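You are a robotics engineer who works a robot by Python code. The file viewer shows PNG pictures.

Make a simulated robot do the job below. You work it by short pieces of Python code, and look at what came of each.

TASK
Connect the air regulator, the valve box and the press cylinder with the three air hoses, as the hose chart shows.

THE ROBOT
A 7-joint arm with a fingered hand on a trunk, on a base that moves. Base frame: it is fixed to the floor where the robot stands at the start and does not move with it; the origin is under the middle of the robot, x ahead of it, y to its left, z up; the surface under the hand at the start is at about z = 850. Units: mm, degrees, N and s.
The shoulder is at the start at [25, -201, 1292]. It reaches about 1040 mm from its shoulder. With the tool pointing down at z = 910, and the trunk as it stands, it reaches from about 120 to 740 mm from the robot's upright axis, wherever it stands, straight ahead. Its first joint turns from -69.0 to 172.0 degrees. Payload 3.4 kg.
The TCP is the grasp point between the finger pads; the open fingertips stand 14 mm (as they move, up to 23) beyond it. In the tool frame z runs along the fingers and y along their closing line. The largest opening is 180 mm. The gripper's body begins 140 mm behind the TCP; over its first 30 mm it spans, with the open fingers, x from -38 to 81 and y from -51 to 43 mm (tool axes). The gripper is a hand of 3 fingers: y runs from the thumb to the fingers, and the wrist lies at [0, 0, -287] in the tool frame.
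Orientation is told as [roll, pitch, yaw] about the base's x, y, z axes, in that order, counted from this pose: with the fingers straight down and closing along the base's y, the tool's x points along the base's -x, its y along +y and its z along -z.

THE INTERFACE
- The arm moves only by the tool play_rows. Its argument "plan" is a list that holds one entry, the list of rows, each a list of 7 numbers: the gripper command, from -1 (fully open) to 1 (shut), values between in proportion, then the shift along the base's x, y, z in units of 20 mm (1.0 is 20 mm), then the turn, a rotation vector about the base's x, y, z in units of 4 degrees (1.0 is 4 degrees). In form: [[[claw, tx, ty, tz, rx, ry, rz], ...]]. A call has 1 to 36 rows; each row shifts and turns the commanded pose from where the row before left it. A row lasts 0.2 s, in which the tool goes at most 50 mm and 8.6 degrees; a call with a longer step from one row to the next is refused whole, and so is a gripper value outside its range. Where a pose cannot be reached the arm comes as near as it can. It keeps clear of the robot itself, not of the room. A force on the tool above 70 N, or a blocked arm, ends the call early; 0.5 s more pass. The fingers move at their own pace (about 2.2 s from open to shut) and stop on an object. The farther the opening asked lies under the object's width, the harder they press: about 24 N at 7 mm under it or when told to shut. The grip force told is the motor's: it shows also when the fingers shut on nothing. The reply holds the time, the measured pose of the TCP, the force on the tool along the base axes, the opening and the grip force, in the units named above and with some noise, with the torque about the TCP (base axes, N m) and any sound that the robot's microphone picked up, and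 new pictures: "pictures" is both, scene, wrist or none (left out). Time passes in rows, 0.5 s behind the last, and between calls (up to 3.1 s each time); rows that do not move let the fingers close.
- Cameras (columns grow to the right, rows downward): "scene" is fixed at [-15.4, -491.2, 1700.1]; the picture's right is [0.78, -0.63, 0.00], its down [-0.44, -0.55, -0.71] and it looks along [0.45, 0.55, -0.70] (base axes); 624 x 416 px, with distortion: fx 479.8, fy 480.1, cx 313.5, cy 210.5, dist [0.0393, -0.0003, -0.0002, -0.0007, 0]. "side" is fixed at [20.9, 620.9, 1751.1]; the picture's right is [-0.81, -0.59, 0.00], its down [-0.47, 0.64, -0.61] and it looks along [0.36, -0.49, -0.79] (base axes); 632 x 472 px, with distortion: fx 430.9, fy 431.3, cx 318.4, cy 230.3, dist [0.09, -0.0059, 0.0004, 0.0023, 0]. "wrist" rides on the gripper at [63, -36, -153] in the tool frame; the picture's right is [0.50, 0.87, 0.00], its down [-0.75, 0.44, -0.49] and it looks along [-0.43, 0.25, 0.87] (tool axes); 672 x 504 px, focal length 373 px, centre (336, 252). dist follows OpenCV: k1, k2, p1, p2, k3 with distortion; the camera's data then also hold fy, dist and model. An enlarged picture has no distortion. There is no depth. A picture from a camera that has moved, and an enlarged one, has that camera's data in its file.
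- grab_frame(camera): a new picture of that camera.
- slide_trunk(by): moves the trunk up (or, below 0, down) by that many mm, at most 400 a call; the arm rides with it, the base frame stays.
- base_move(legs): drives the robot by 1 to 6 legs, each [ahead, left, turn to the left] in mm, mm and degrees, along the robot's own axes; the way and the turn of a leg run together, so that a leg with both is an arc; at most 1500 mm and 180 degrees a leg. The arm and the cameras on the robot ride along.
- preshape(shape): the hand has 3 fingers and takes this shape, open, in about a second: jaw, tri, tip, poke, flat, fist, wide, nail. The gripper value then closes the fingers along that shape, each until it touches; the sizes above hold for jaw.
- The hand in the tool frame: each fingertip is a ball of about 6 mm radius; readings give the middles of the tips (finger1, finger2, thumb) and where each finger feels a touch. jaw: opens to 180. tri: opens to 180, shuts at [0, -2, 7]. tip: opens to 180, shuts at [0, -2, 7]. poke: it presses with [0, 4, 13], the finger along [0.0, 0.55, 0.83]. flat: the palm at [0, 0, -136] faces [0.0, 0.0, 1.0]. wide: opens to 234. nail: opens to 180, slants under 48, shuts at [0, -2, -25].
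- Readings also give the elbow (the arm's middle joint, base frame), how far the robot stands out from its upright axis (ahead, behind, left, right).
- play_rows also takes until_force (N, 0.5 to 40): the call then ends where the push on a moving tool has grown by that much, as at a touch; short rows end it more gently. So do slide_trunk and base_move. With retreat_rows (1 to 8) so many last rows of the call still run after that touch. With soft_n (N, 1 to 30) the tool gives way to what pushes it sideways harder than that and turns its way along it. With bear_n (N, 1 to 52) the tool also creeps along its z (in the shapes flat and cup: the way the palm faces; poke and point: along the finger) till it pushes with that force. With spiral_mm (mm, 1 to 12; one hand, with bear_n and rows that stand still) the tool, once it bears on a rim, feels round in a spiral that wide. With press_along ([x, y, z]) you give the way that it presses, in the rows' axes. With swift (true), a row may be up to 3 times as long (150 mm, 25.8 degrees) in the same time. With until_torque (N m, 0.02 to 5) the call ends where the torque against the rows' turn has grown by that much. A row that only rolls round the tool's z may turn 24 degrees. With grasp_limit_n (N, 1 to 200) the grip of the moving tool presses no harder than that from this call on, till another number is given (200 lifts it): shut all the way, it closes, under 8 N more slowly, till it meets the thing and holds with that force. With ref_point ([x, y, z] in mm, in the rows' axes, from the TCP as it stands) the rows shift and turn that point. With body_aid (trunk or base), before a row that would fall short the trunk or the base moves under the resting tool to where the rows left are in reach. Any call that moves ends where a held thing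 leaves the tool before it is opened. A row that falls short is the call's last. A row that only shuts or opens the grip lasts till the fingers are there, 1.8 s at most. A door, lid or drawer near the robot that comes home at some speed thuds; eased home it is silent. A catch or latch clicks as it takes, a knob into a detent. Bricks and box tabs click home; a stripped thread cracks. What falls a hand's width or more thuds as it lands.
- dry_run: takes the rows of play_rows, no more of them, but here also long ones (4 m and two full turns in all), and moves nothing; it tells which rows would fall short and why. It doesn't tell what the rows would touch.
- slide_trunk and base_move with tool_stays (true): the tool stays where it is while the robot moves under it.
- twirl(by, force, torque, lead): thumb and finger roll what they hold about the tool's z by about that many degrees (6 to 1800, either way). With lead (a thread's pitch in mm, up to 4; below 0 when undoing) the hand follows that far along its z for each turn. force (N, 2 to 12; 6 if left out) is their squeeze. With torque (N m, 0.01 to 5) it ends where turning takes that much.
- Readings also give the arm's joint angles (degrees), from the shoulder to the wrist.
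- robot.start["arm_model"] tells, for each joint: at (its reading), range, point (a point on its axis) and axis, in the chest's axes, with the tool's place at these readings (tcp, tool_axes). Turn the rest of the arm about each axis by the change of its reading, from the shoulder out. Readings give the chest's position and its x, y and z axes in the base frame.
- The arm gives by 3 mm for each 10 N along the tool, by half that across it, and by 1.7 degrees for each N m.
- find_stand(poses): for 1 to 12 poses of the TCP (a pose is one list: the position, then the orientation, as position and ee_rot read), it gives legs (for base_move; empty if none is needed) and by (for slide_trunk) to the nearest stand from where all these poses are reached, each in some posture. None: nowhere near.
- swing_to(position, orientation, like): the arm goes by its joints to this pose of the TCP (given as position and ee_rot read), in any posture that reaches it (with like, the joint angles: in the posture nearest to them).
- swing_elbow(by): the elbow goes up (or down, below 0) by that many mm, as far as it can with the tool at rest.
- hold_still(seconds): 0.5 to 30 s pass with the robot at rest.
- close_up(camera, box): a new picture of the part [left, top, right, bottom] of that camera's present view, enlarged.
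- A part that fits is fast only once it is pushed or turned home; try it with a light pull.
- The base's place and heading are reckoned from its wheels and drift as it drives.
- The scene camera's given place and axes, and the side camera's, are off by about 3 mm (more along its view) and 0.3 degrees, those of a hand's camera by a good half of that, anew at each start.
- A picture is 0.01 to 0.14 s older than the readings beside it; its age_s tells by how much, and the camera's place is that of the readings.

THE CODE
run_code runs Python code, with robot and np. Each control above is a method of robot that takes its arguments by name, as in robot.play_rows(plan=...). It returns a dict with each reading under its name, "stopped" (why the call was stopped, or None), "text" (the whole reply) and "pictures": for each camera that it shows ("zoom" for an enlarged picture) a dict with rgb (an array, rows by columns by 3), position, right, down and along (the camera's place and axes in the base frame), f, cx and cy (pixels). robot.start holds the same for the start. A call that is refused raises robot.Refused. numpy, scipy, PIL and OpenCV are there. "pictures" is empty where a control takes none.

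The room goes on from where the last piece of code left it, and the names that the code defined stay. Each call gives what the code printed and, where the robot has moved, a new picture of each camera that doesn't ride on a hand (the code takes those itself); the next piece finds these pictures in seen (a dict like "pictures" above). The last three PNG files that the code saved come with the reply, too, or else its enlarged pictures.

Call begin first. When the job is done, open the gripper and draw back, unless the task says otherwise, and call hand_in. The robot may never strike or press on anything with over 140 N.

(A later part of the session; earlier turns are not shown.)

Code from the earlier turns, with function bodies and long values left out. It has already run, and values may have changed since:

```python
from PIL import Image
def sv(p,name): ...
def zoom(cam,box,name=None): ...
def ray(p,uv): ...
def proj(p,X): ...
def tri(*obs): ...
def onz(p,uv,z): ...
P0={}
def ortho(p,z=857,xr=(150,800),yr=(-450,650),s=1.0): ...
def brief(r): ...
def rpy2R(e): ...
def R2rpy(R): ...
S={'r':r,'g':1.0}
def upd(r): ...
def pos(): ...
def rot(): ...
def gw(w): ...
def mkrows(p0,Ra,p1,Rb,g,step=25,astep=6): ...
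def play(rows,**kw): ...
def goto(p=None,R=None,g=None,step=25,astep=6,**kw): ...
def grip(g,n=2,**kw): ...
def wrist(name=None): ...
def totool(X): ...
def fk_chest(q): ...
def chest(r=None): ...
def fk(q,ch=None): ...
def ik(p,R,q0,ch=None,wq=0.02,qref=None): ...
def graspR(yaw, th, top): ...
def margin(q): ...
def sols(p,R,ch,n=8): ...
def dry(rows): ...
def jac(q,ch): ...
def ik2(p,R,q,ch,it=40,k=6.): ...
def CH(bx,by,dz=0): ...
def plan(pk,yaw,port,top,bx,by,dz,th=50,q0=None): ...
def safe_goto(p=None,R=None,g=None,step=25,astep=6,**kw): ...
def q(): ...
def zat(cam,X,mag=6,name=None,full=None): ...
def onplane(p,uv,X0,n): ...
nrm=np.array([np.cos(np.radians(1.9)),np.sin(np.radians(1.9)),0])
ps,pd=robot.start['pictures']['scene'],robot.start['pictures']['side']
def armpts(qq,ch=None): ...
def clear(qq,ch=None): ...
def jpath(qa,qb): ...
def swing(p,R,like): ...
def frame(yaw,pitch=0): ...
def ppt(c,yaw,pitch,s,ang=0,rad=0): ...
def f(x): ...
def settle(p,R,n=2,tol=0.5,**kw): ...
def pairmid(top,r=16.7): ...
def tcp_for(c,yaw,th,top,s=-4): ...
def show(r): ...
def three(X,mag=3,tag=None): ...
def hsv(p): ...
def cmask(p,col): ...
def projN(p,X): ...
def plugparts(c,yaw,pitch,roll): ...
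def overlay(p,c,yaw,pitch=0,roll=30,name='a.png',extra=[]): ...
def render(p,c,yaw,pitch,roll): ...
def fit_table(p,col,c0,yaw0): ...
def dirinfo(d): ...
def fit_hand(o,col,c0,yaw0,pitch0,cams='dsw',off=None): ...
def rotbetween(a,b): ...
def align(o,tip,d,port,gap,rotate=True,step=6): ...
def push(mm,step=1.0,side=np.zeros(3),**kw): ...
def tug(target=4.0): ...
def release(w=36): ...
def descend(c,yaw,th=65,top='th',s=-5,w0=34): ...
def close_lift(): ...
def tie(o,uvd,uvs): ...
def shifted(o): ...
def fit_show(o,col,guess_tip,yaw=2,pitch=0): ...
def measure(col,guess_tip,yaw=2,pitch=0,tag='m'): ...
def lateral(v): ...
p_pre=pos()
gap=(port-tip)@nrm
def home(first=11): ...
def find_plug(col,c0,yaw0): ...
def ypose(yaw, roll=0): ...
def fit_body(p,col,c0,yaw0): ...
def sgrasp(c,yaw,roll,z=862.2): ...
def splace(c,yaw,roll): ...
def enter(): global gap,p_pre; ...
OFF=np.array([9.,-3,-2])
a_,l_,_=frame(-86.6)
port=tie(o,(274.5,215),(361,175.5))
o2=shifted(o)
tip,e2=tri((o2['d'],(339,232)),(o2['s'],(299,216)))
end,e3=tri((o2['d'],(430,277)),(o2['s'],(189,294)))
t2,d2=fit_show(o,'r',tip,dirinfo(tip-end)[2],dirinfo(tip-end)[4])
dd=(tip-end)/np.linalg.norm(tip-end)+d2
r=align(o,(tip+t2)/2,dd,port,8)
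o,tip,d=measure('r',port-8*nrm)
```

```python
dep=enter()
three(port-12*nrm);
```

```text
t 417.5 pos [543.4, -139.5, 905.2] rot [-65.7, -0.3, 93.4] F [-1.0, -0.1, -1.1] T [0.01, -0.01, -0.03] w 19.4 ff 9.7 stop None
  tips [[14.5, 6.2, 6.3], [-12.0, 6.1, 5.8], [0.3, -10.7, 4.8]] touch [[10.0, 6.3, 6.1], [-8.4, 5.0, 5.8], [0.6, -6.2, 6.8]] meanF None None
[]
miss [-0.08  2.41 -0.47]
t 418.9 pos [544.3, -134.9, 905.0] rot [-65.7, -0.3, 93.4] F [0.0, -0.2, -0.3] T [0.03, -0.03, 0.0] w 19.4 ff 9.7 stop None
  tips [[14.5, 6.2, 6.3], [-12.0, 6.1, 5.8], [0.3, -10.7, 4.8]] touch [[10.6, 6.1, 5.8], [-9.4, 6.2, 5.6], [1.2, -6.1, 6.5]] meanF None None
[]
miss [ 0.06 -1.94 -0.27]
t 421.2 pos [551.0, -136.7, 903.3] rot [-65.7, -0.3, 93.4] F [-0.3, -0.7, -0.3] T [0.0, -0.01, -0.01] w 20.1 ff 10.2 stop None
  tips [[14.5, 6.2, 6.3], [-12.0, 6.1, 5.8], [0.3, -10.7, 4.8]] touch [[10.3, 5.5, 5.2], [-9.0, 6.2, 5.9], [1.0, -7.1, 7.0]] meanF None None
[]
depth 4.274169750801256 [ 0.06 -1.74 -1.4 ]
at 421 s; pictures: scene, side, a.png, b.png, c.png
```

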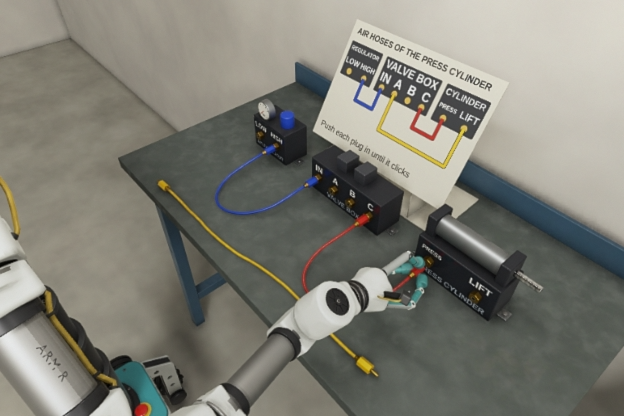

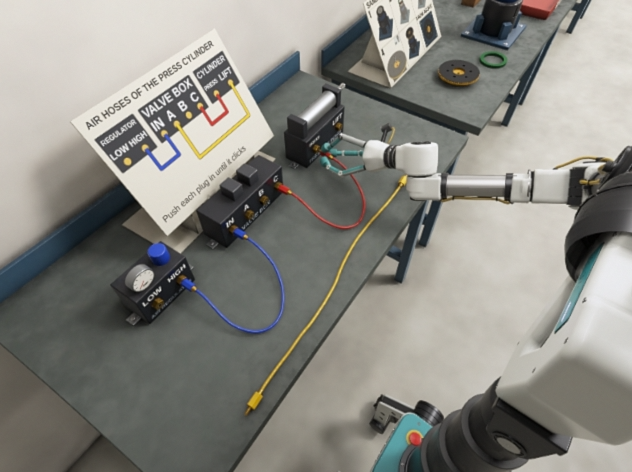

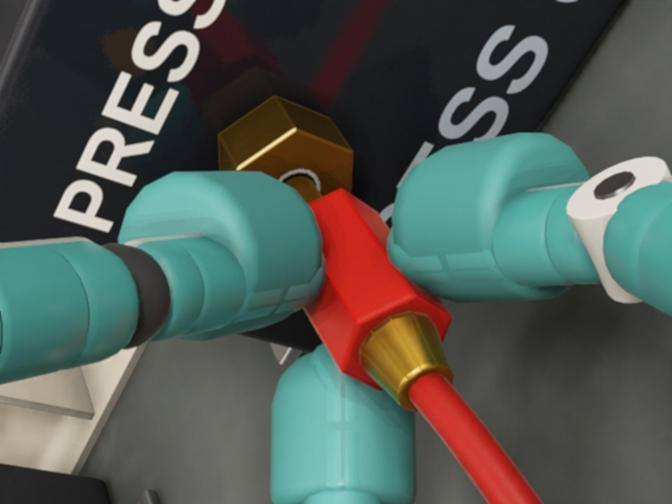

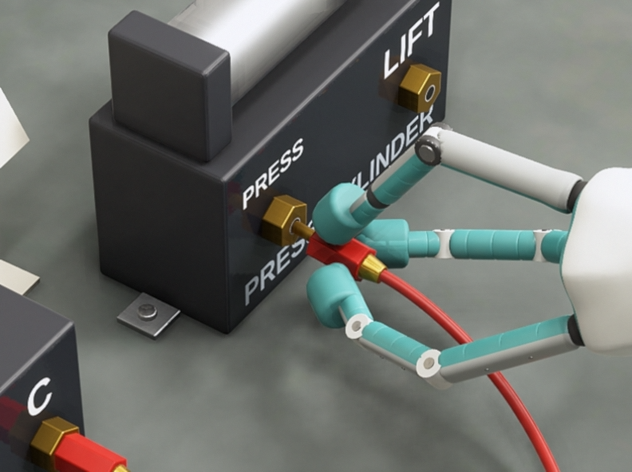

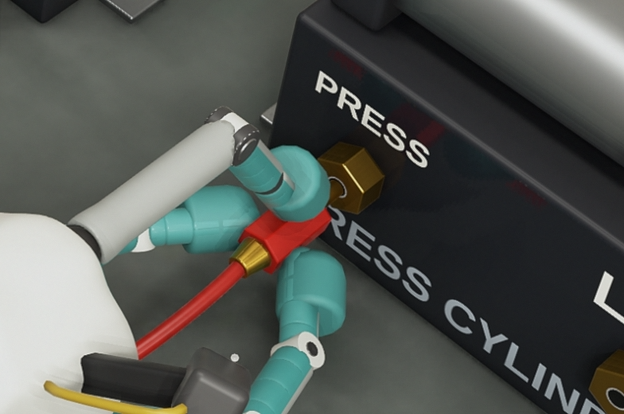

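```python
ok=home()
if ok: r=push(1.5,step=0.7,until_force=6);print('depth',(pos()-p_pre)@nrm-gap)
three(port-12*nrm);
```

```text
t 424.3 pos [557.7, -137.4, 906.4] rot [-65.6, -0.3, 93.3] F [-8.6, -0.5, 2.9] T [-0.03, -0.01, -0.07] w 19.0 ff 15.7 stop None
  tips [[13.3, 6.5, 6.4], [-12.3, 6.1, 6.0], [-0.7, -8.6, 5.5]] touch [[9.1, 6.1, 6.2], [-9.0, 6.2, 5.8], [0.8, -6.5, 6.8]] meanF None None
[]
depth 10.947277572739106
t 425.5 pos [559.7, -137.1, 906.0] rot [-65.5, -0.3, 93.3] F [-12.4, 0.0, 3.7] T [-0.01, 0.03, -0.01] w 19.1 ff 15.8 stop None
  tips [[13.3, 6.5, 6.4], [-12.3, 6.1, 6.0], [-0.7, -8.6, 5.5]] touch [[10.2, 6.0, 6.5], [-9.3, 7.1, 6.1], [1.1, -6.1, 6.6]] meanF None None
[]
depth 12.956124558139178
t 426.5 pos [560.6, -137.1, 906.4] rot [-65.5, -0.3, 93.3] F [-13.0, -1.2, 3.2] T [0.0, 0.04, -0.03] w 19.0 ff 16.2 stop None
  tips [[13.3, 6.5, 6.4], [-12.3, 6.1, 6.0], [-0.7, -8.6, 5.5]] touch [[9.5, 5.5, 6.2], [-7.8, 6.6, 6.4], [1.0, -6.2, 7.0]] meanF None None
[]
depth 13.855629752486736
t 427.7 pos [561.5, -137.3, 906.6] rot [-65.5, -0.3, 93.3] F [-16.2, -1.1, 4.1] T [-0.02, 0.0, 0.0] w 19.1 ff 16.1 stop None
  tips [[13.3, 6.5, 6.4], [-12.3, 6.1, 6.0], [-0.7, -8.6, 5.5]] touch [[10.2, 6.5, 5.6], [-8.2, 6.5, 5.6], [1.2, -6.3, 7.6]] meanF None None
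[]
depth 14.748503911156591
t 428.8 pos [565.0, -137.1, 906.7] rot [-65.5, -0.2, 93.3] F [-14.9, -0.2, 5.0] T [-0.04, 0.05, -0.01] w 18.3 ff 16.0 stop None
  tips [[13.3, 6.5, 6.4], [-12.3, 6.1, 6.0], [-0.7, -8.6, 5.5]] touch [[10.1, 6.7, 5.7], [-8.1, 7.3, 6.6], [1.3, -6.3, 7.6]] meanF None None
['heard: snap']
depth 18.253210702630447
t 429.5 pos [565.3, -137.1, 906.9] rot [-65.5, -0.2, 93.3] F [-17.6, 0.7, 5.1] T [0.01, 0.03, 0.02] w 18.6 ff 16.2 stop None
  tips [[13.3, 6.5, 6.4], [-12.3, 6.1, 6.0], [-0.7, -8.6, 5.5]] touch [[9.7, 7.1, 5.6], [-8.7, 7.0, 5.7], [0.4, -6.4, 6.4]] meanF None None
[]
depth 18.553045767412925
at 430 s; pictures: scene, side, a.png, b.png, c.png
```

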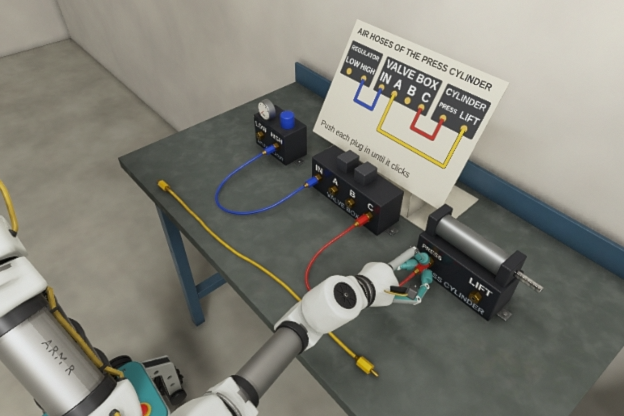

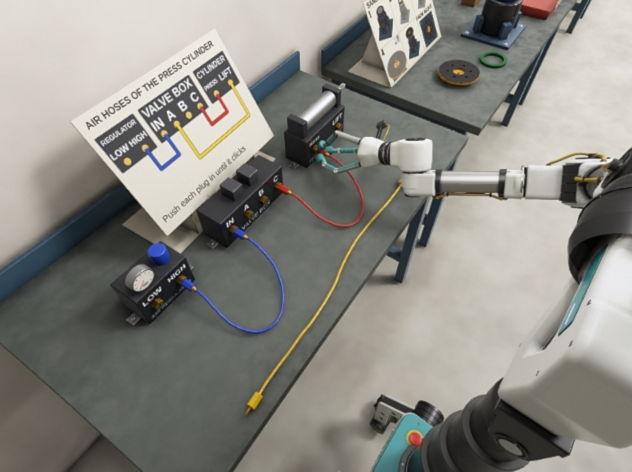

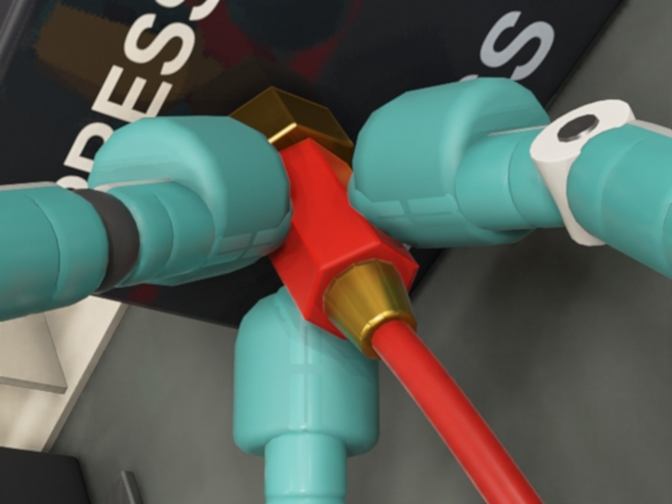

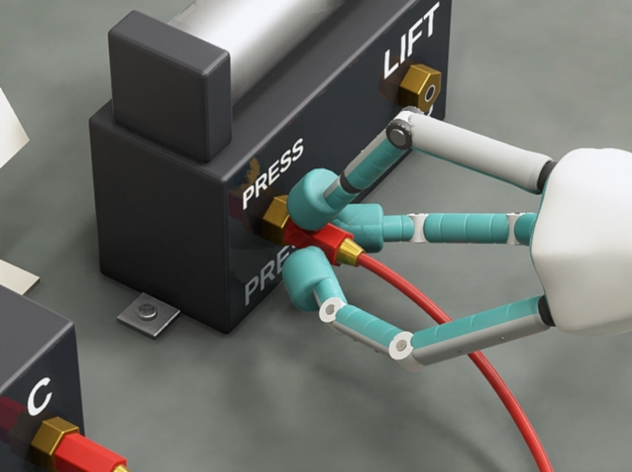

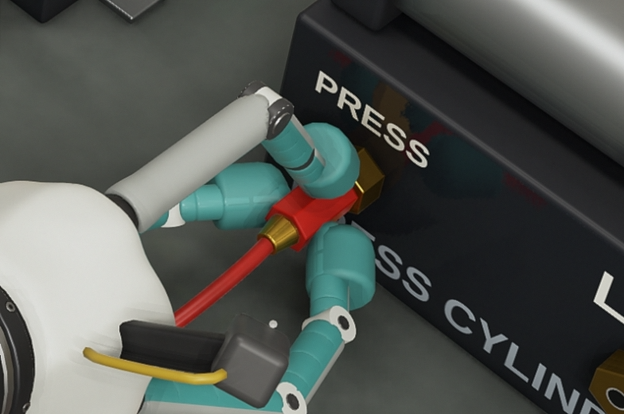

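```python
tug();release()
r=safe_goto([470,-140,1040])
zat('side',port-12*nrm,name='b.png');zat('scene',port-12*nrm,name='c.png')
Image.fromarray(ortho(robot.grab_frame(camera='side')['pictures']['side'])).save('a.png')
```

```text
moved -4.0 pos [564.6, -137.2, 907.0] F [-9.61, 0.47, 2.85] None
 moved -4.0 pos [563.9, -138.3, 907.4] F [-2.92, -0.44, 1.25] None
 moved -2.4 pos [564.6, -137.6, 905.3] F [3.04, -0.65, 0.58] None
 moved -0.8 pos [564.4, -137.5, 905.3] F [4.39, -0.69, 1.01] None
t 437.9 pos [564.7, -137.0, 905.5] rot [-65.6, -0.3, 93.5] F [0.5, 0.3, 0.5] T [-0.01, -0.05, 0.02] w 35.8 ff 0.1 stop None
  tips [[21.3, 11.5, 6.7], [-21.1, 12.2, 6.1], [0.1, -23.2, 7.4]] touch None meanF [0.11, 0.31, 0.65] None
t 440.0 pos [540.4, -137.0, 935.7] rot [-65.6, -0.3, 93.5] F [-0.1, 0.7, -0.3] T [0.02, -0.02, -0.04] w 35.8 ff 0.1 stop None
  tips [[21.3, 11.5, 6.7], [-21.1, 12.2, 6.1], [0.1, -23.2, 7.4]] touch None meanF None None
t 441.8 pos [490.9, -137.9, 1007.3] rot [-65.5, -0.3, 93.5] F [-0.2, 0.4, -0.4] T [0.01, 0.04, -0.01] w 35.8 ff 0.0 stop None
  tips [[21.3, 11.5, 6.7], [-21.1, 12.2, 6.1], [0.1, -23.2, 7.4]] touch None meanF None None
at 443 s; pictures: scene, side, b.png, c.png, a.png
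```

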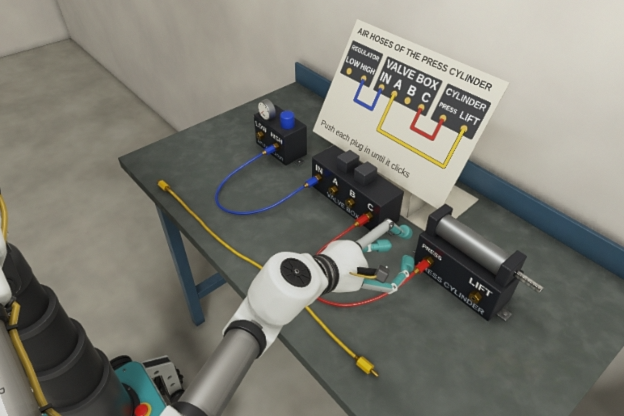

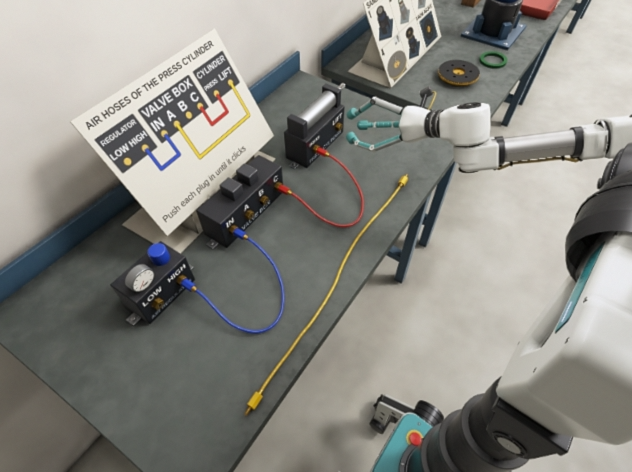

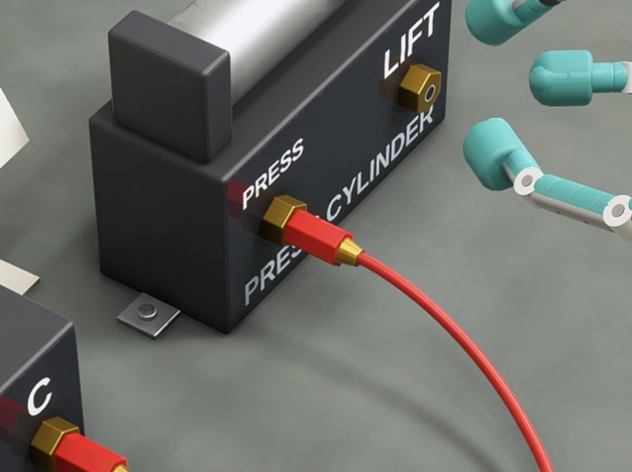

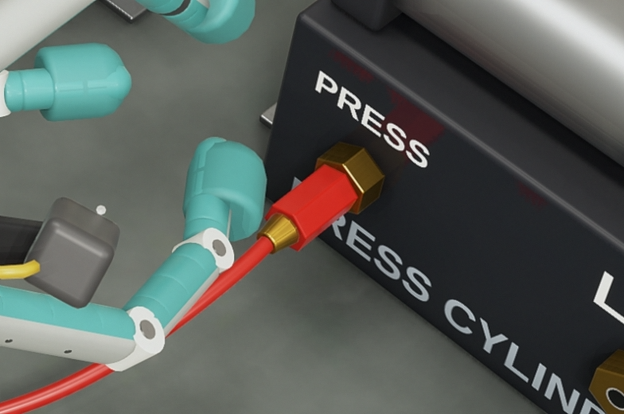

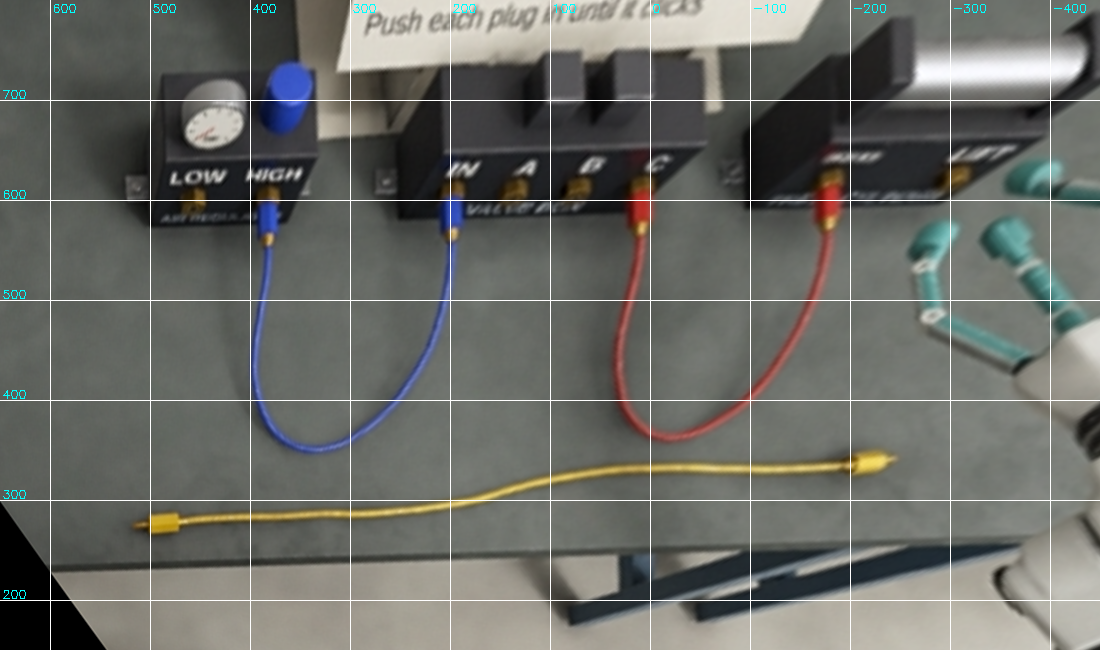

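```python
cY=onz(ps,(367,365),861)+OFF;cY[2]=859;yY=-85;print(cY)
pg,Rg=tcp_for(cY,yY,65,'th',s=-5)
for dx,dy in [(0,0),(0,70),(-50,0),(0,130),(40,70)]:
    ch=chest();ch=(ch[0]+[dx,dy,0],ch[1])
    qq,e,pts=ik2(pg,Rg,np.array([10,20,-7,80,-40,-85,-86.]),ch);q2,e2,_=ik2(np.array([567,-258,908]),graspR(2,64,'th'),qq,ch);print(dx,dy,qq.round(0),round(e,1),pts[3],clear(qq,ch).round(0),q2.round(0))
```

```text
[ 346.95 -215.91  859.  ]
0 0 [  5.   7.  -9.  86. -57. -93. -88.] 0.0 [-32.97  32.43 968.44] 12.0 [   9.   59.  -32.   79.   -4.   -4. -113.]
0 70 [  5.  13.  -6.  85. -51. -89. -88.] 0.0 [-34.14  58.44 975.74] 12.0 [  14.   61.  -37.   67.   -2.    7. -112.]
-50 0 [ 12.   8. -11.  77. -55. -92. -86.] 0.0 [-33.47  29.6  980.12] 12.0 [  23.   56.  -44.   70.    2.   -3. -116.]
0 130 [  5.  19.  -4.  82. -46. -85. -88.] 0.0 [-33.55  81.88 986.23] 12.0 [  22.   61.  -45.   53.   -1.   18. -110.]
40 70 [ -2.  13.  -4.  91. -52. -89. -89.] 0.0 [-33.84  59.6  971.25] 12.0 [   1.   62.  -24.   73.   -8.    7. -108.]
at 443 s; pictures: none, as the robot has not moved
```

```python
qq,e,pts=ik2(pg+[10,-10,130],Rg,np.array([8,20,-12,95,-45,-95,-90.]),chest(),it=12);print(qq,e,pts[3],clear(qq))
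jp=jpath(q(),qq);print(jp)
assert jp[0]>50 and e<1
r=swing(pg+[10,-10,130],Rg,qq)
r=safe_goto(pg-20*frame(yY)[0]+[0,0,40],Rg,g=gw(55),step=12);show(r);print(q(),r['elbow'],clear(q()))
pp=zat('wrist',cY,mag=2.5)
x=fit_table(pp,'y',cY,yY);print(x,cY);overlay(pp,[x[0],x[1],859],x[2],0,x[3])
```

```text
[  10.81   11.91  -10.72  100.15  -53.75 -104.39 -103.49] 2.3937384311364104e-09 [  6.25   0.28 981.92] 105.75772865372565
(np.float64(105.75772865372565), array([[ 467., -136., 1045.],
       [ 471., -227., 1043.],
       [ 452., -286., 1034.],
       [ 421., -305., 1018.],
       [ 387., -281., 1003.],
       [ 356., -218., 1000.]]))
t 445.4 pos [356.5, -219.0, 999.9] rot [-65.2, 0.0, 5.2] F [0.0, 0.0, -0.2] T [-0.01, 0.01, -0.01] w 35.8 ff 0.1 stop None
[  10.5   11.9  -11.1  101.1  -54.2 -104.8 -104. ] [8.3, 2.2, 980.3]
t 447.7 pos [342.4, -188.1, 908.7] rot [-64.8, 0.1, 4.7] F [-0.2, 0.8, 0.1] T [0.02, -0.04, 0.03] w 55.1 ff 0.0 stop None
  tips [[29.0, 16.8, 6.4], [-28.5, 17.3, 7.7], [0.8, -34.3, 6.7]] touch None meanF None None
[  5.1   6.4 -11.3  92.4 -58.3 -98.4 -92.6] [-29.5, 38.3, 968.2] 53.604600110076944
[ 343.77 -214.76  -82.84   18.29] [ 346.95 -215.91  859.  ]
at 448 s; pictures: scene, side, a.png
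```

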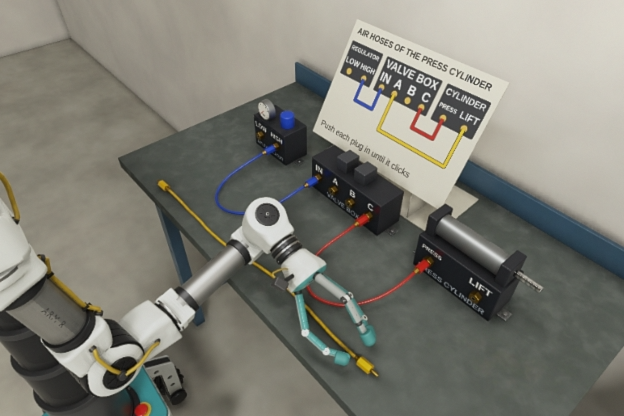

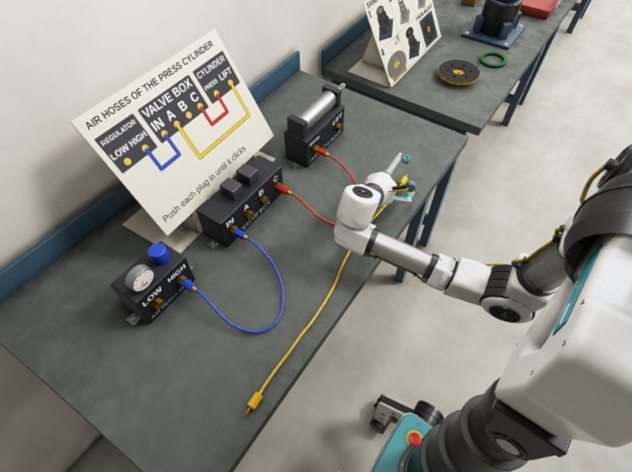

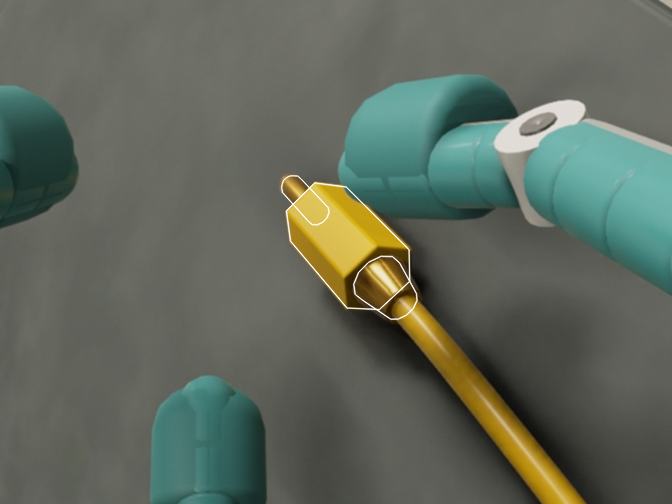

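```python
cY=np.array([342.3,-215.3,859]);pg,Rg=descend(cY,-82,w0=34)
print(q(),S['r']['elbow'])
three(cY-OFF);zat('wrist',cY,mag=3,name='a.png');
```

```text
t 450.3 pos [340.2, -207.3, 891.7] rot [-65.0, 0.3, 8.0] F [0.5, 0.1, 0.2] T [0.0, 0.0, -0.01] w 33.1 ff 0.1 stop None
  tips [[19.5, 11.8, 8.1], [-20.1, 11.5, 7.7], [0.4, -23.1, 7.9]] touch None meanF None None
STOPPED stopped in row 14: the force on the tool changed by as much as was asked; the commanded pose now lies on the row's line, as far along as the tool got
t 453.6 pos [339.8, -207.5, 870.7] rot [-65.1, 0.2, 8.0] F [-0.5, 0.1, 2.2] T [0.01, 0.0, 0.02] w 31.8 ff 0.0 stop stopped in row 14: the force on the tool changed by as much as was asked; the commanded pose now lies on the row's line, as far along as the tool got
  tips [[19.4, 11.3, 8.4], [-20.1, 11.5, 7.7], [0.4, -23.1, 7.9]] touch [[27.1, 18.7, 6.8], [-27.5, 19.8, 7.1], None] meanF None None
wanted [ 341.21 -207.56  869.53] lateral miss -1.3901199843653833
[  1.7   8.8 -10.9  90.  -56.3 -92.1 -88.9] [-53.1, 22.1, 968.2]
at 454 s; pictures: scene, side, b.png, c.png, a.png
```

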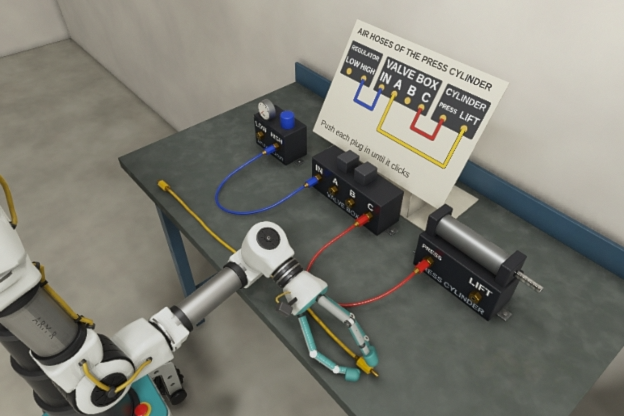

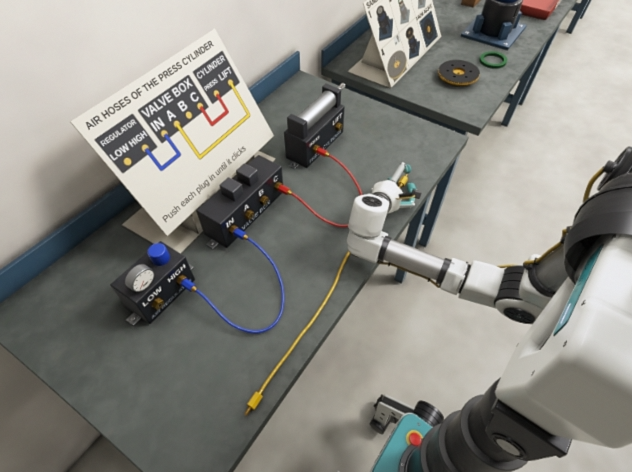

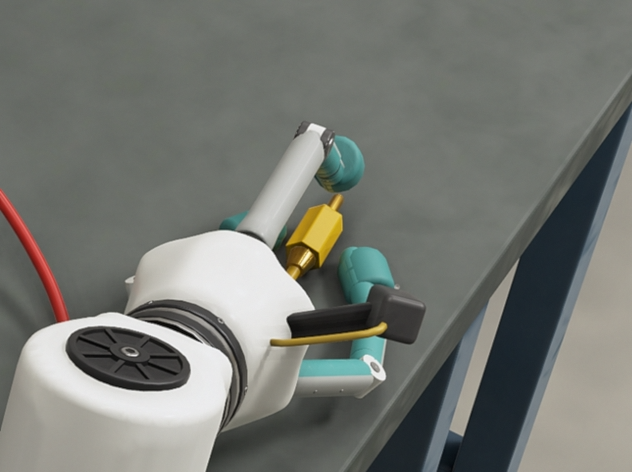

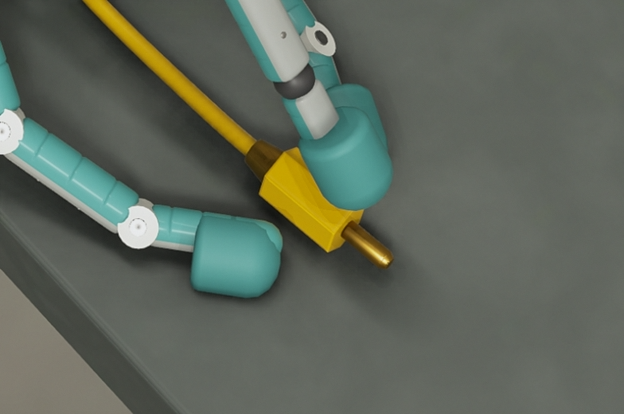

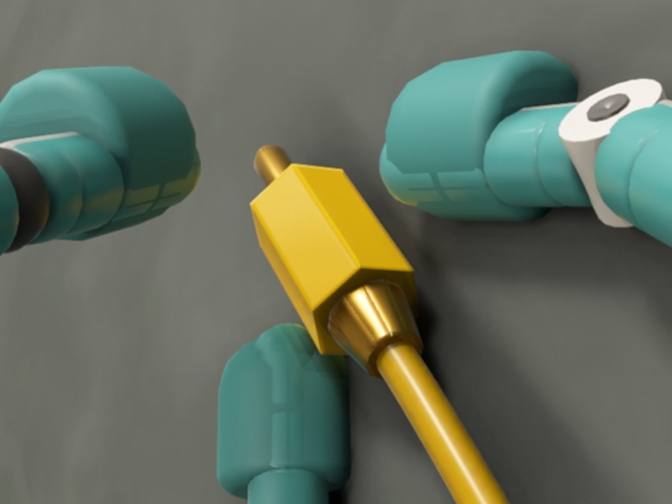

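```python
a_,l_,_=frame(-82)
r=play([[S['g'],*((l_*1.2+[0,0,0.8])/20),0,0,0],[S['g'],0,0,0,0,0,0]]);show(r)
close_lift()
three(pos()+rot()@[0,5,7]);
```

```text
t 454.2 pos [343.2, -205.4, 870.6] rot [-65.1, 0.3, 8.0] F [-0.1, -0.1, 2.3] T [-0.01, -0.01, 0.02] w 33.6 ff 0.1 stop None
  tips [[21.4, 11.4, 7.3], [-18.4, 12.2, 6.9], [0.4, -23.1, 7.9]] touch [[27.8, 21.0, 7.3], [-25.2, 19.8, 6.4], None] meanF None None
t 455.1 pos [343.1, -206.7, 871.1] rot [-65.0, 0.3, 8.0] F [-1.3, -0.2, -0.1] T [-0.03, 0.01, -0.01] w 25.3 ff 0.0 stop None
  tips [[16.4, 8.9, 7.4], [-15.7, 8.5, 6.6], [-0.7, -19.4, 7.3]] touch None meanF [0.02, -0.06, 0.93] None
STOPPED stopped in row 8: the force on the tool changed by as much as was asked; the commanded pose now lies on the row's line, as far along as the tool got
t 457.5 pos [342.5, -208.2, 868.8] rot [-65.1, 0.2, 8.0] F [-0.5, 0.1, 2.0] T [0.0, -0.04, -0.05] w 23.6 ff 0.2 stop stopped in row 8: the force on the tool changed by as much as was asked; the commanded pose now lies on the row's line, as far along as the tool got
  tips [[16.8, 9.0, 8.0], [-15.7, 8.5, 6.6], [-0.7, -19.4, 7.3]] touch [[22.9, 17.1, 8.0], [-23.5, 17.6, 7.3], None] meanF None None
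t 458.9 pos [342.7, -208.3, 868.7] rot [-65.1, 0.2, 8.0] F [0.7, -0.5, 0.8] T [-0.01, 0.01, -0.04] w 20.0 ff 0.0 stop None
  tips [[14.9, 9.2, 8.1], [-15.3, 8.1, 7.0], [-0.6, -16.8, 7.2]] touch [[16.3, 12.2, 7.5], [-15.1, 12.3, 7.1], None] meanF [0.02, -0.04, 1.0] None
t 460.1 pos [342.9, -207.7, 868.1] rot [-65.0, 0.2, 8.0] F [-0.1, 0.1, 1.5] T [0.01, -0.01, 0.01] w 18.8 ff 7.5 stop None
  tips [[13.9, 6.2, 5.7], [-12.8, 6.2, 6.5], [0.1, -9.7, 4.7]] touch [[9.8, 5.6, 7.3], [-9.5, 6.5, 5.9], [-0.5, -6.2, 7.0]] meanF [-0.26, -0.11, 0.19] None
t 461.9 pos [340.9, -208.2, 881.1] rot [-65.0, 0.2, 8.0] F [-0.1, 0.8, 0.2] T [-0.01, 0.0, 0.05] w 18.0 ff 8.1 stop None
  tips [[13.8, 5.7, 5.5], [-12.8, 6.2, 6.5], [-0.3, -9.4, 4.4]] touch [[9.8, 6.0, 6.9], [-9.2, 6.1, 6.1], [-0.4, -4.9, 7.7]] meanF [-0.41, -0.01, -0.04] None
t 462.9 pos [342.3, -207.1, 880.5] rot [-65.1, 0.2, 8.0] F [-1.6, 0.2, -0.9] T [-0.03, 0.02, 0.0] w 17.4 ff 9.6 stop None
  tips [[12.7, 7.1, 7.6], [-12.8, 6.2, 7.6], [0.4, -7.3, 5.1]] touch [[8.8, 6.5, 7.4], [-8.8, 6.6, 5.6], [-0.7, -3.7, 6.9]] meanF [0.15, -0.21, -0.33] None
at 463 s; pictures: scene, side, a.png, b.png, c.png
```

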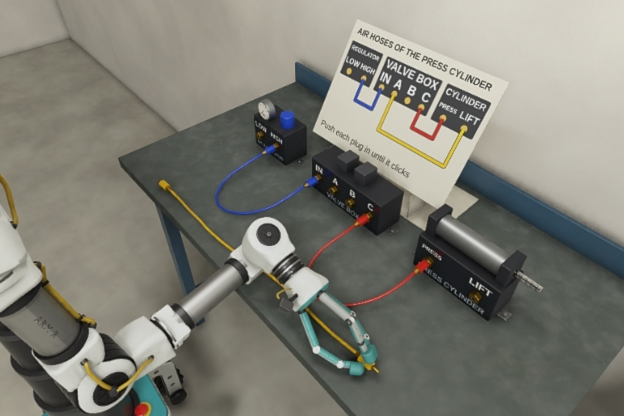

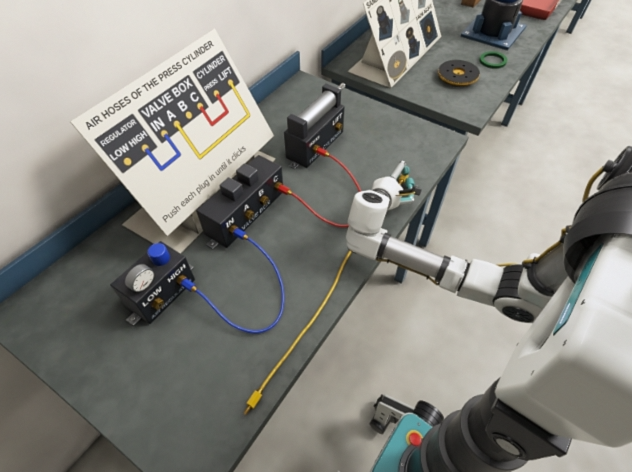

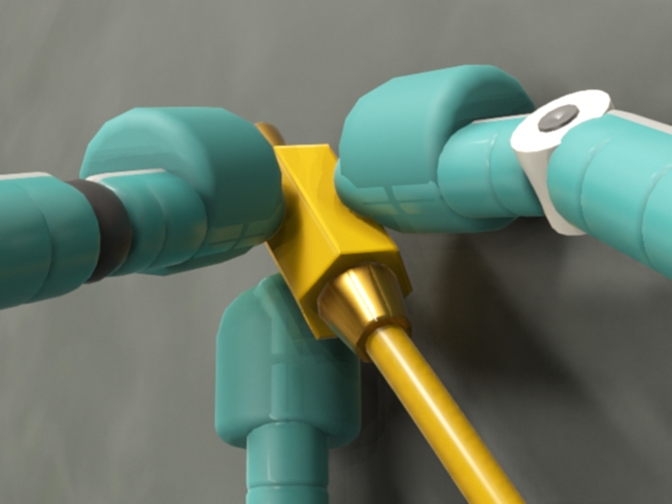

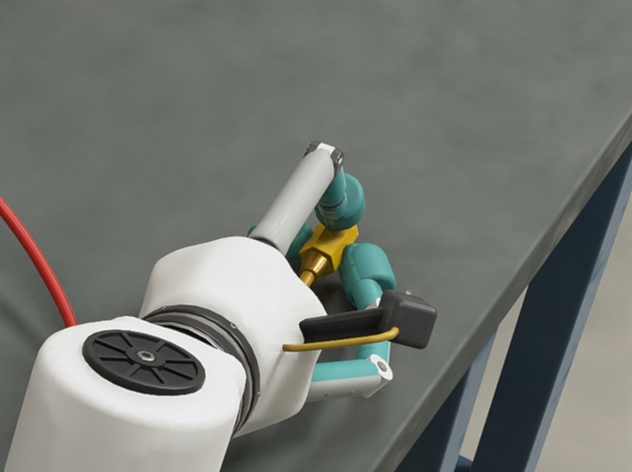

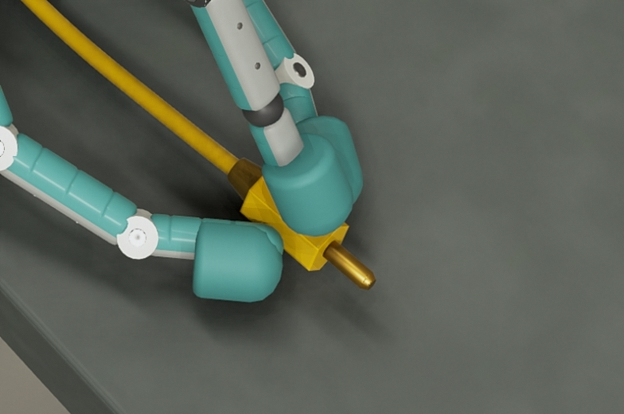

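```python
r=safe_goto(pos()+[3,-25,45],step=8);show(r)
r=safe_goto([420,-300,960],graspR(-72,65,'th'),step=8,astep=3);show(r);print(q(),clear(q()))
Image.fromarray(ortho(robot.grab_frame(camera='scene')['pictures']['scene'])).save('b.png');zat('wrist',pos()+rot()@[0,5,7],mag=3,name='a.png');
```

```text
t 465.3 pos [344.0, -234.3, 925.9] rot [-65.0, 0.2, 8.0] F [-0.3, 0.3, -1.0] T [0.0, 0.01, 0.0] w 17.4 ff 9.4 stop None
  tips [[12.7, 7.1, 7.6], [-11.9, 6.8, 6.8], [0.4, -7.3, 5.1]] touch [[9.1, 8.1, 7.6], [-8.9, 7.4, 5.1], [0.2, -3.8, 7.1]] meanF None None
t 468.7 pos [421.1, -298.4, 959.5] rot [-65.1, -0.2, 18.0] F [1.4, -0.1, -0.9] T [0.01, 0.01, 0.02] w 17.1 ff 9.8 stop None
  tips [[12.7, 7.1, 7.6], [-11.9, 6.8, 6.8], [-0.7, -9.3, 4.5]] touch [[8.8, 7.1, 7.0], [-9.7, 7.1, 6.1], [-0.1, -3.8, 7.2]] meanF None None
[   8.8   18.6   -5.7   94.1  -44.   -84.3 -104.2] 105.76146958643733
at 469 s; pictures: scene, side, b.png, a.png
```

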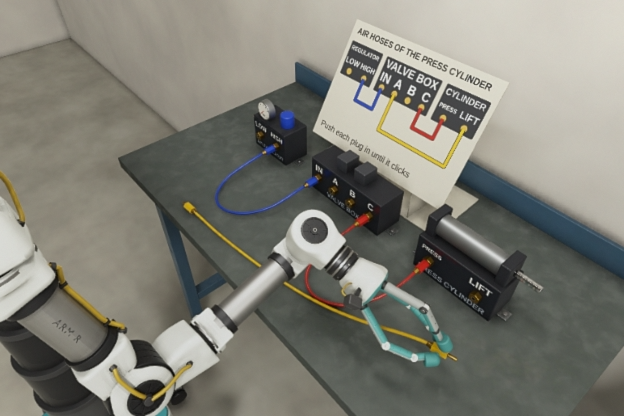

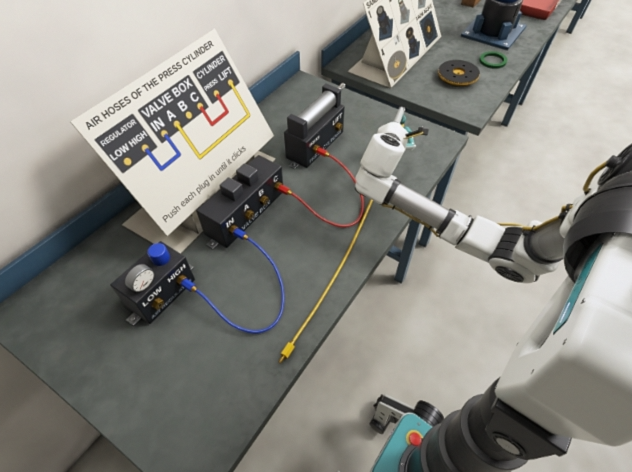

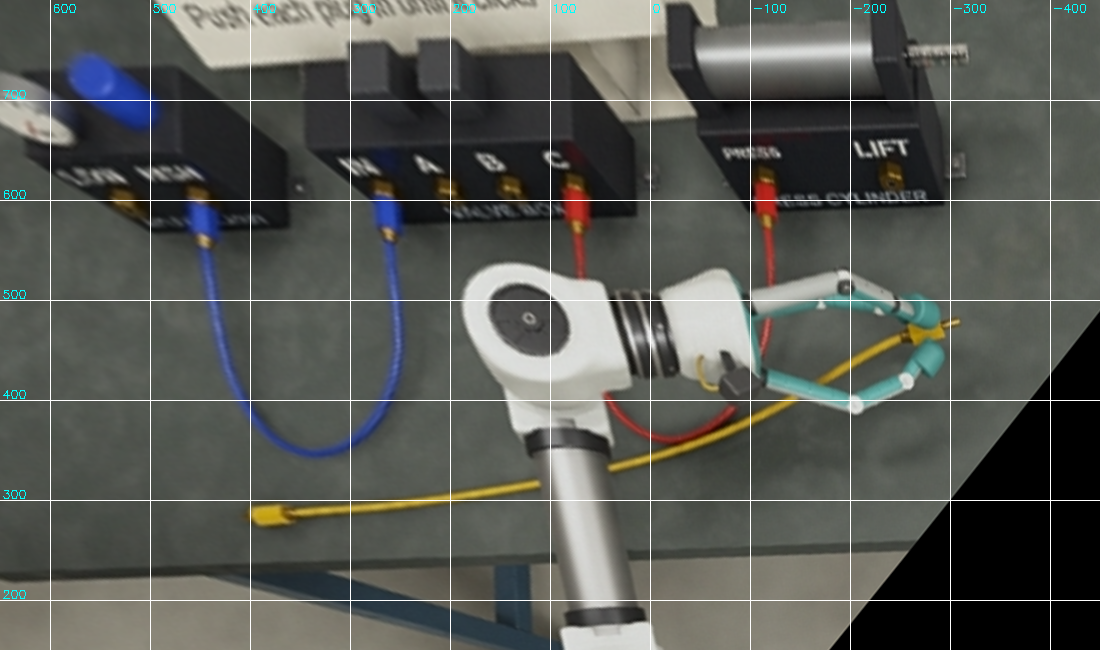

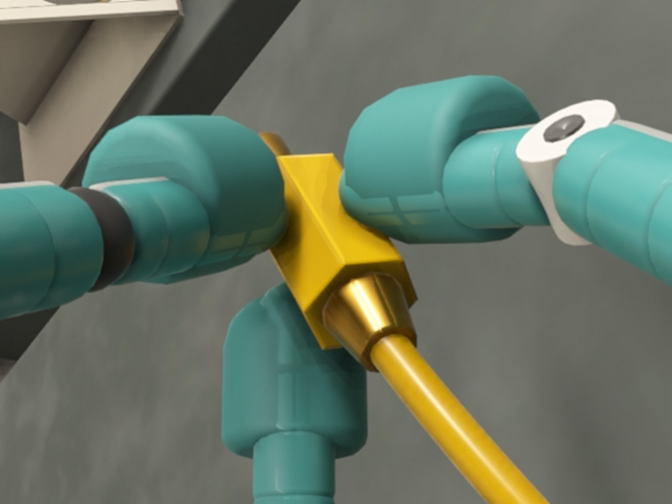

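```python
r=safe_goto([500,-285,955],graspR(-45,65,'th'),step=8,astep=3);show(r);print(q(),clear(q()))
Image.fromarray(ortho(robot.grab_frame(camera='scene')['pictures']['scene'])).save('b.png')
```

```text
t 471.4 pos [499.4, -287.5, 954.2] rot [-64.8, -0.5, 44.7] F [-0.2, -0.8, 0.2] T [-0.03, 0.05, 0.0] w 17.8 ff 9.8 stop None
  tips [[12.7, 7.1, 7.6], [-11.9, 6.8, 6.8], [-0.7, -9.3, 4.5]] touch [[8.5, 6.4, 6.8], [-8.9, 6.8, 6.2], [-0.1, -4.0, 7.4]] meanF None None
[   4.2   28.5   -7.3   97.5  -28.   -62.3 -113. ] 96.74836937173541
at 471 s; pictures: scene, side, b.png
```

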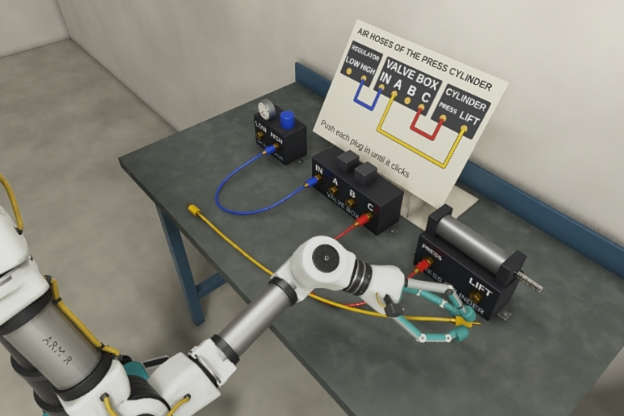

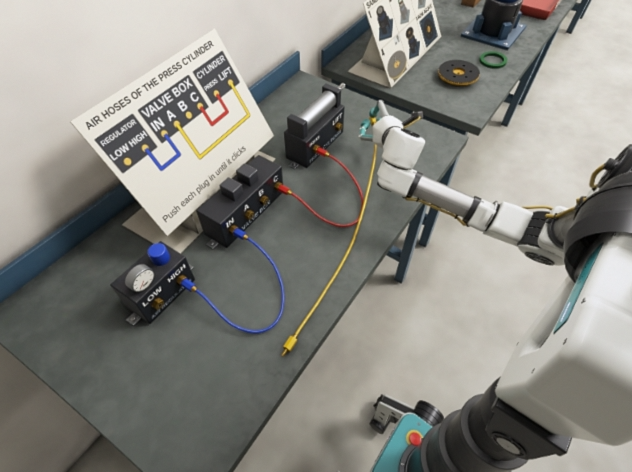

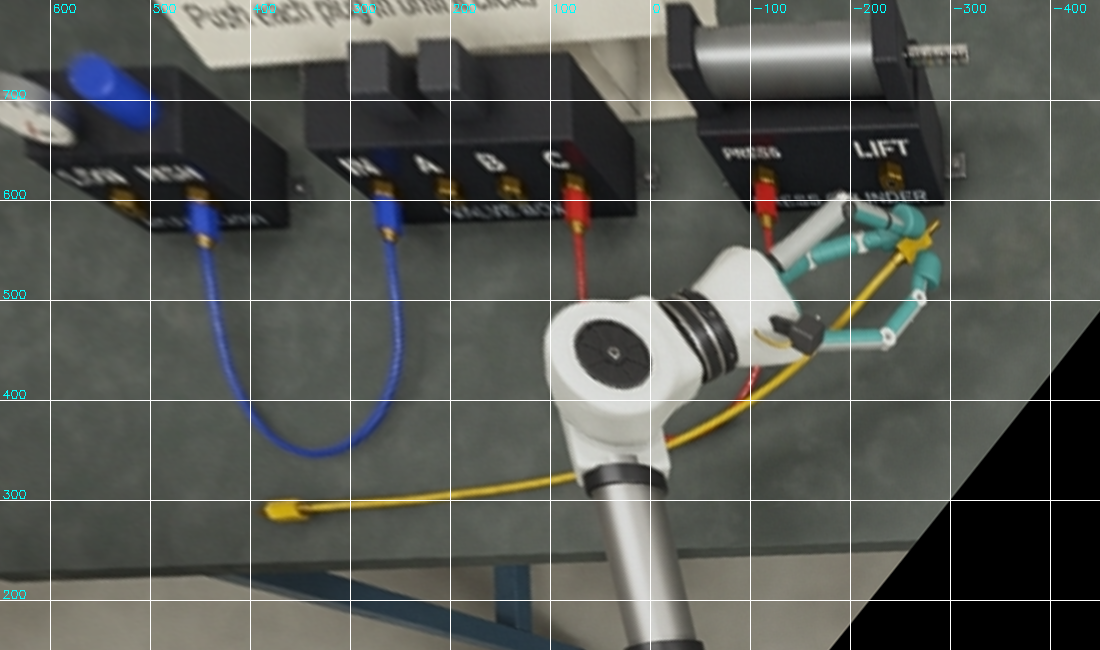

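```python
r=safe_goto([510,-270,935],graspR(-18,65,'th'),step=6,astep=3);show(r);print(q(),clear(q()))
sv(robot.grab_frame(camera='side')['pictures']['side'],'d.png')
r=safe_goto([514,-258,916],graspR(1,66,'th'),step=6,astep=3);show(r);print(q(),clear(q()))
o=three(P0['LIFT']-[25,0,0],mag=2.5,tag='i5');
```

```text
t 473.9 pos [509.2, -268.8, 935.5] rot [-65.1, 0.0, 72.3] F [0.8, 0.3, -0.2] T [0.0, -0.03, 0.0] w 16.5 ff 10.0 stop None
  tips [[12.7, 7.1, 7.6], [-11.9, 6.8, 6.8], [-0.4, -9.4, 6.6]] touch [[8.9, 6.9, 7.7], [-8.9, 7.1, 6.0], [-0.4, -4.1, 8.2]] meanF None None
[  -7.5   43.5   -6.4   99.3  -10.1  -33.9 -120.9] 80.46164009236554
t 475.8 pos [515.7, -257.4, 915.2] rot [-65.9, 0.3, 90.8] F [0.9, -0.3, -0.2] T [0.0, 0.0, -0.01] w 16.5 ff 10.4 stop None
  tips [[12.7, 7.1, 7.6], [-11.9, 6.8, 6.8], [-0.4, -9.4, 6.6]] touch [[8.7, 6.9, 6.8], [-9.4, 7.2, 6.1], [0.8, -3.4, 7.5]] meanF None None
[  -9.2   55.5  -12.6   91.    -0.7   -8.6 -123.9] 61.807911421454946
at 476 s; pictures: scene, side, a.png, b.png, c.png
```

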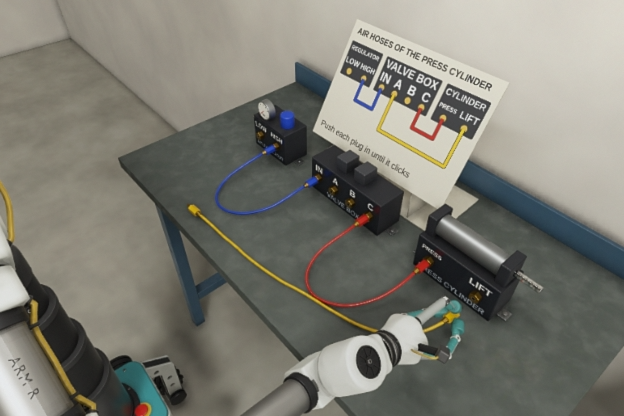

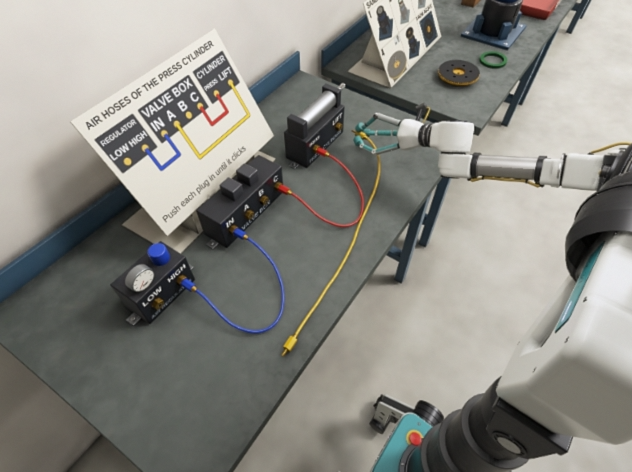

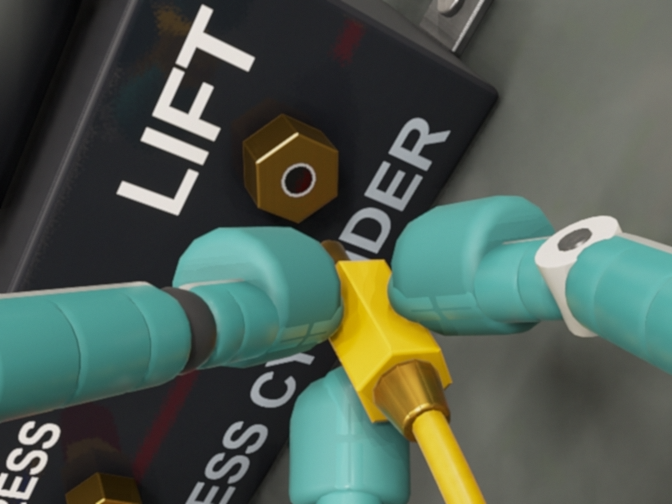

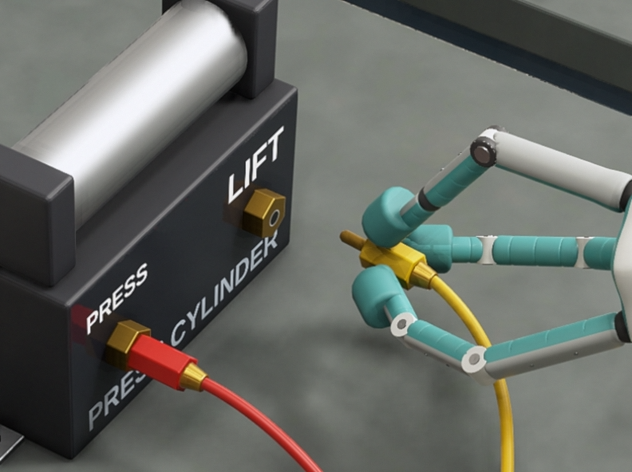

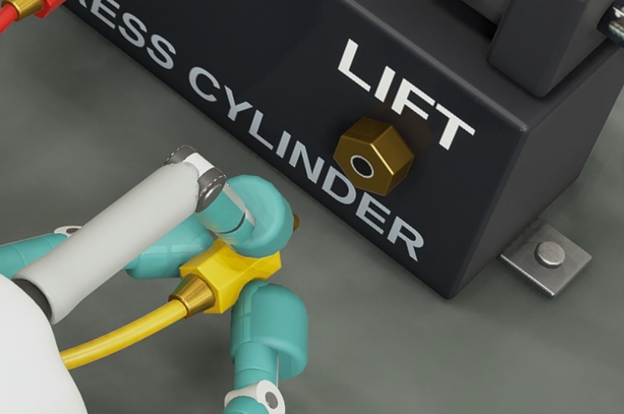

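```python
port=tie(o,(274,218),(362,167));o2=shifted(o)
tip,e2=tri((o2['d'],(343,235)),(o2['s'],(293,220)));end,e3=tri((o2['d'],(433,281)),(o2['s'],(179,305)));print(tip,e2,end,e3,dirinfo(tip-end))
t2,d2=fit_show(o,'y',tip,dirinfo(tip-end)[2],dirinfo(tip-end)[4])
```

```text
port [ 582.97 -255.71  900.76] [0.28 0.28]
[ 542.9  -257.01  908.74] [0.04 0.04] [ 489.17 -254.73  908.66] [0.25 0.25] (np.float64(53.8), 'yaw', np.float64(-2.4), 'pitch', np.float64(0.1))
fit [ 512.78 -255.95  908.9    -1.92    0.55   10.31] tip [ 542.76 -256.95  909.19]
at 476 s; pictures: b.png, c.png
```

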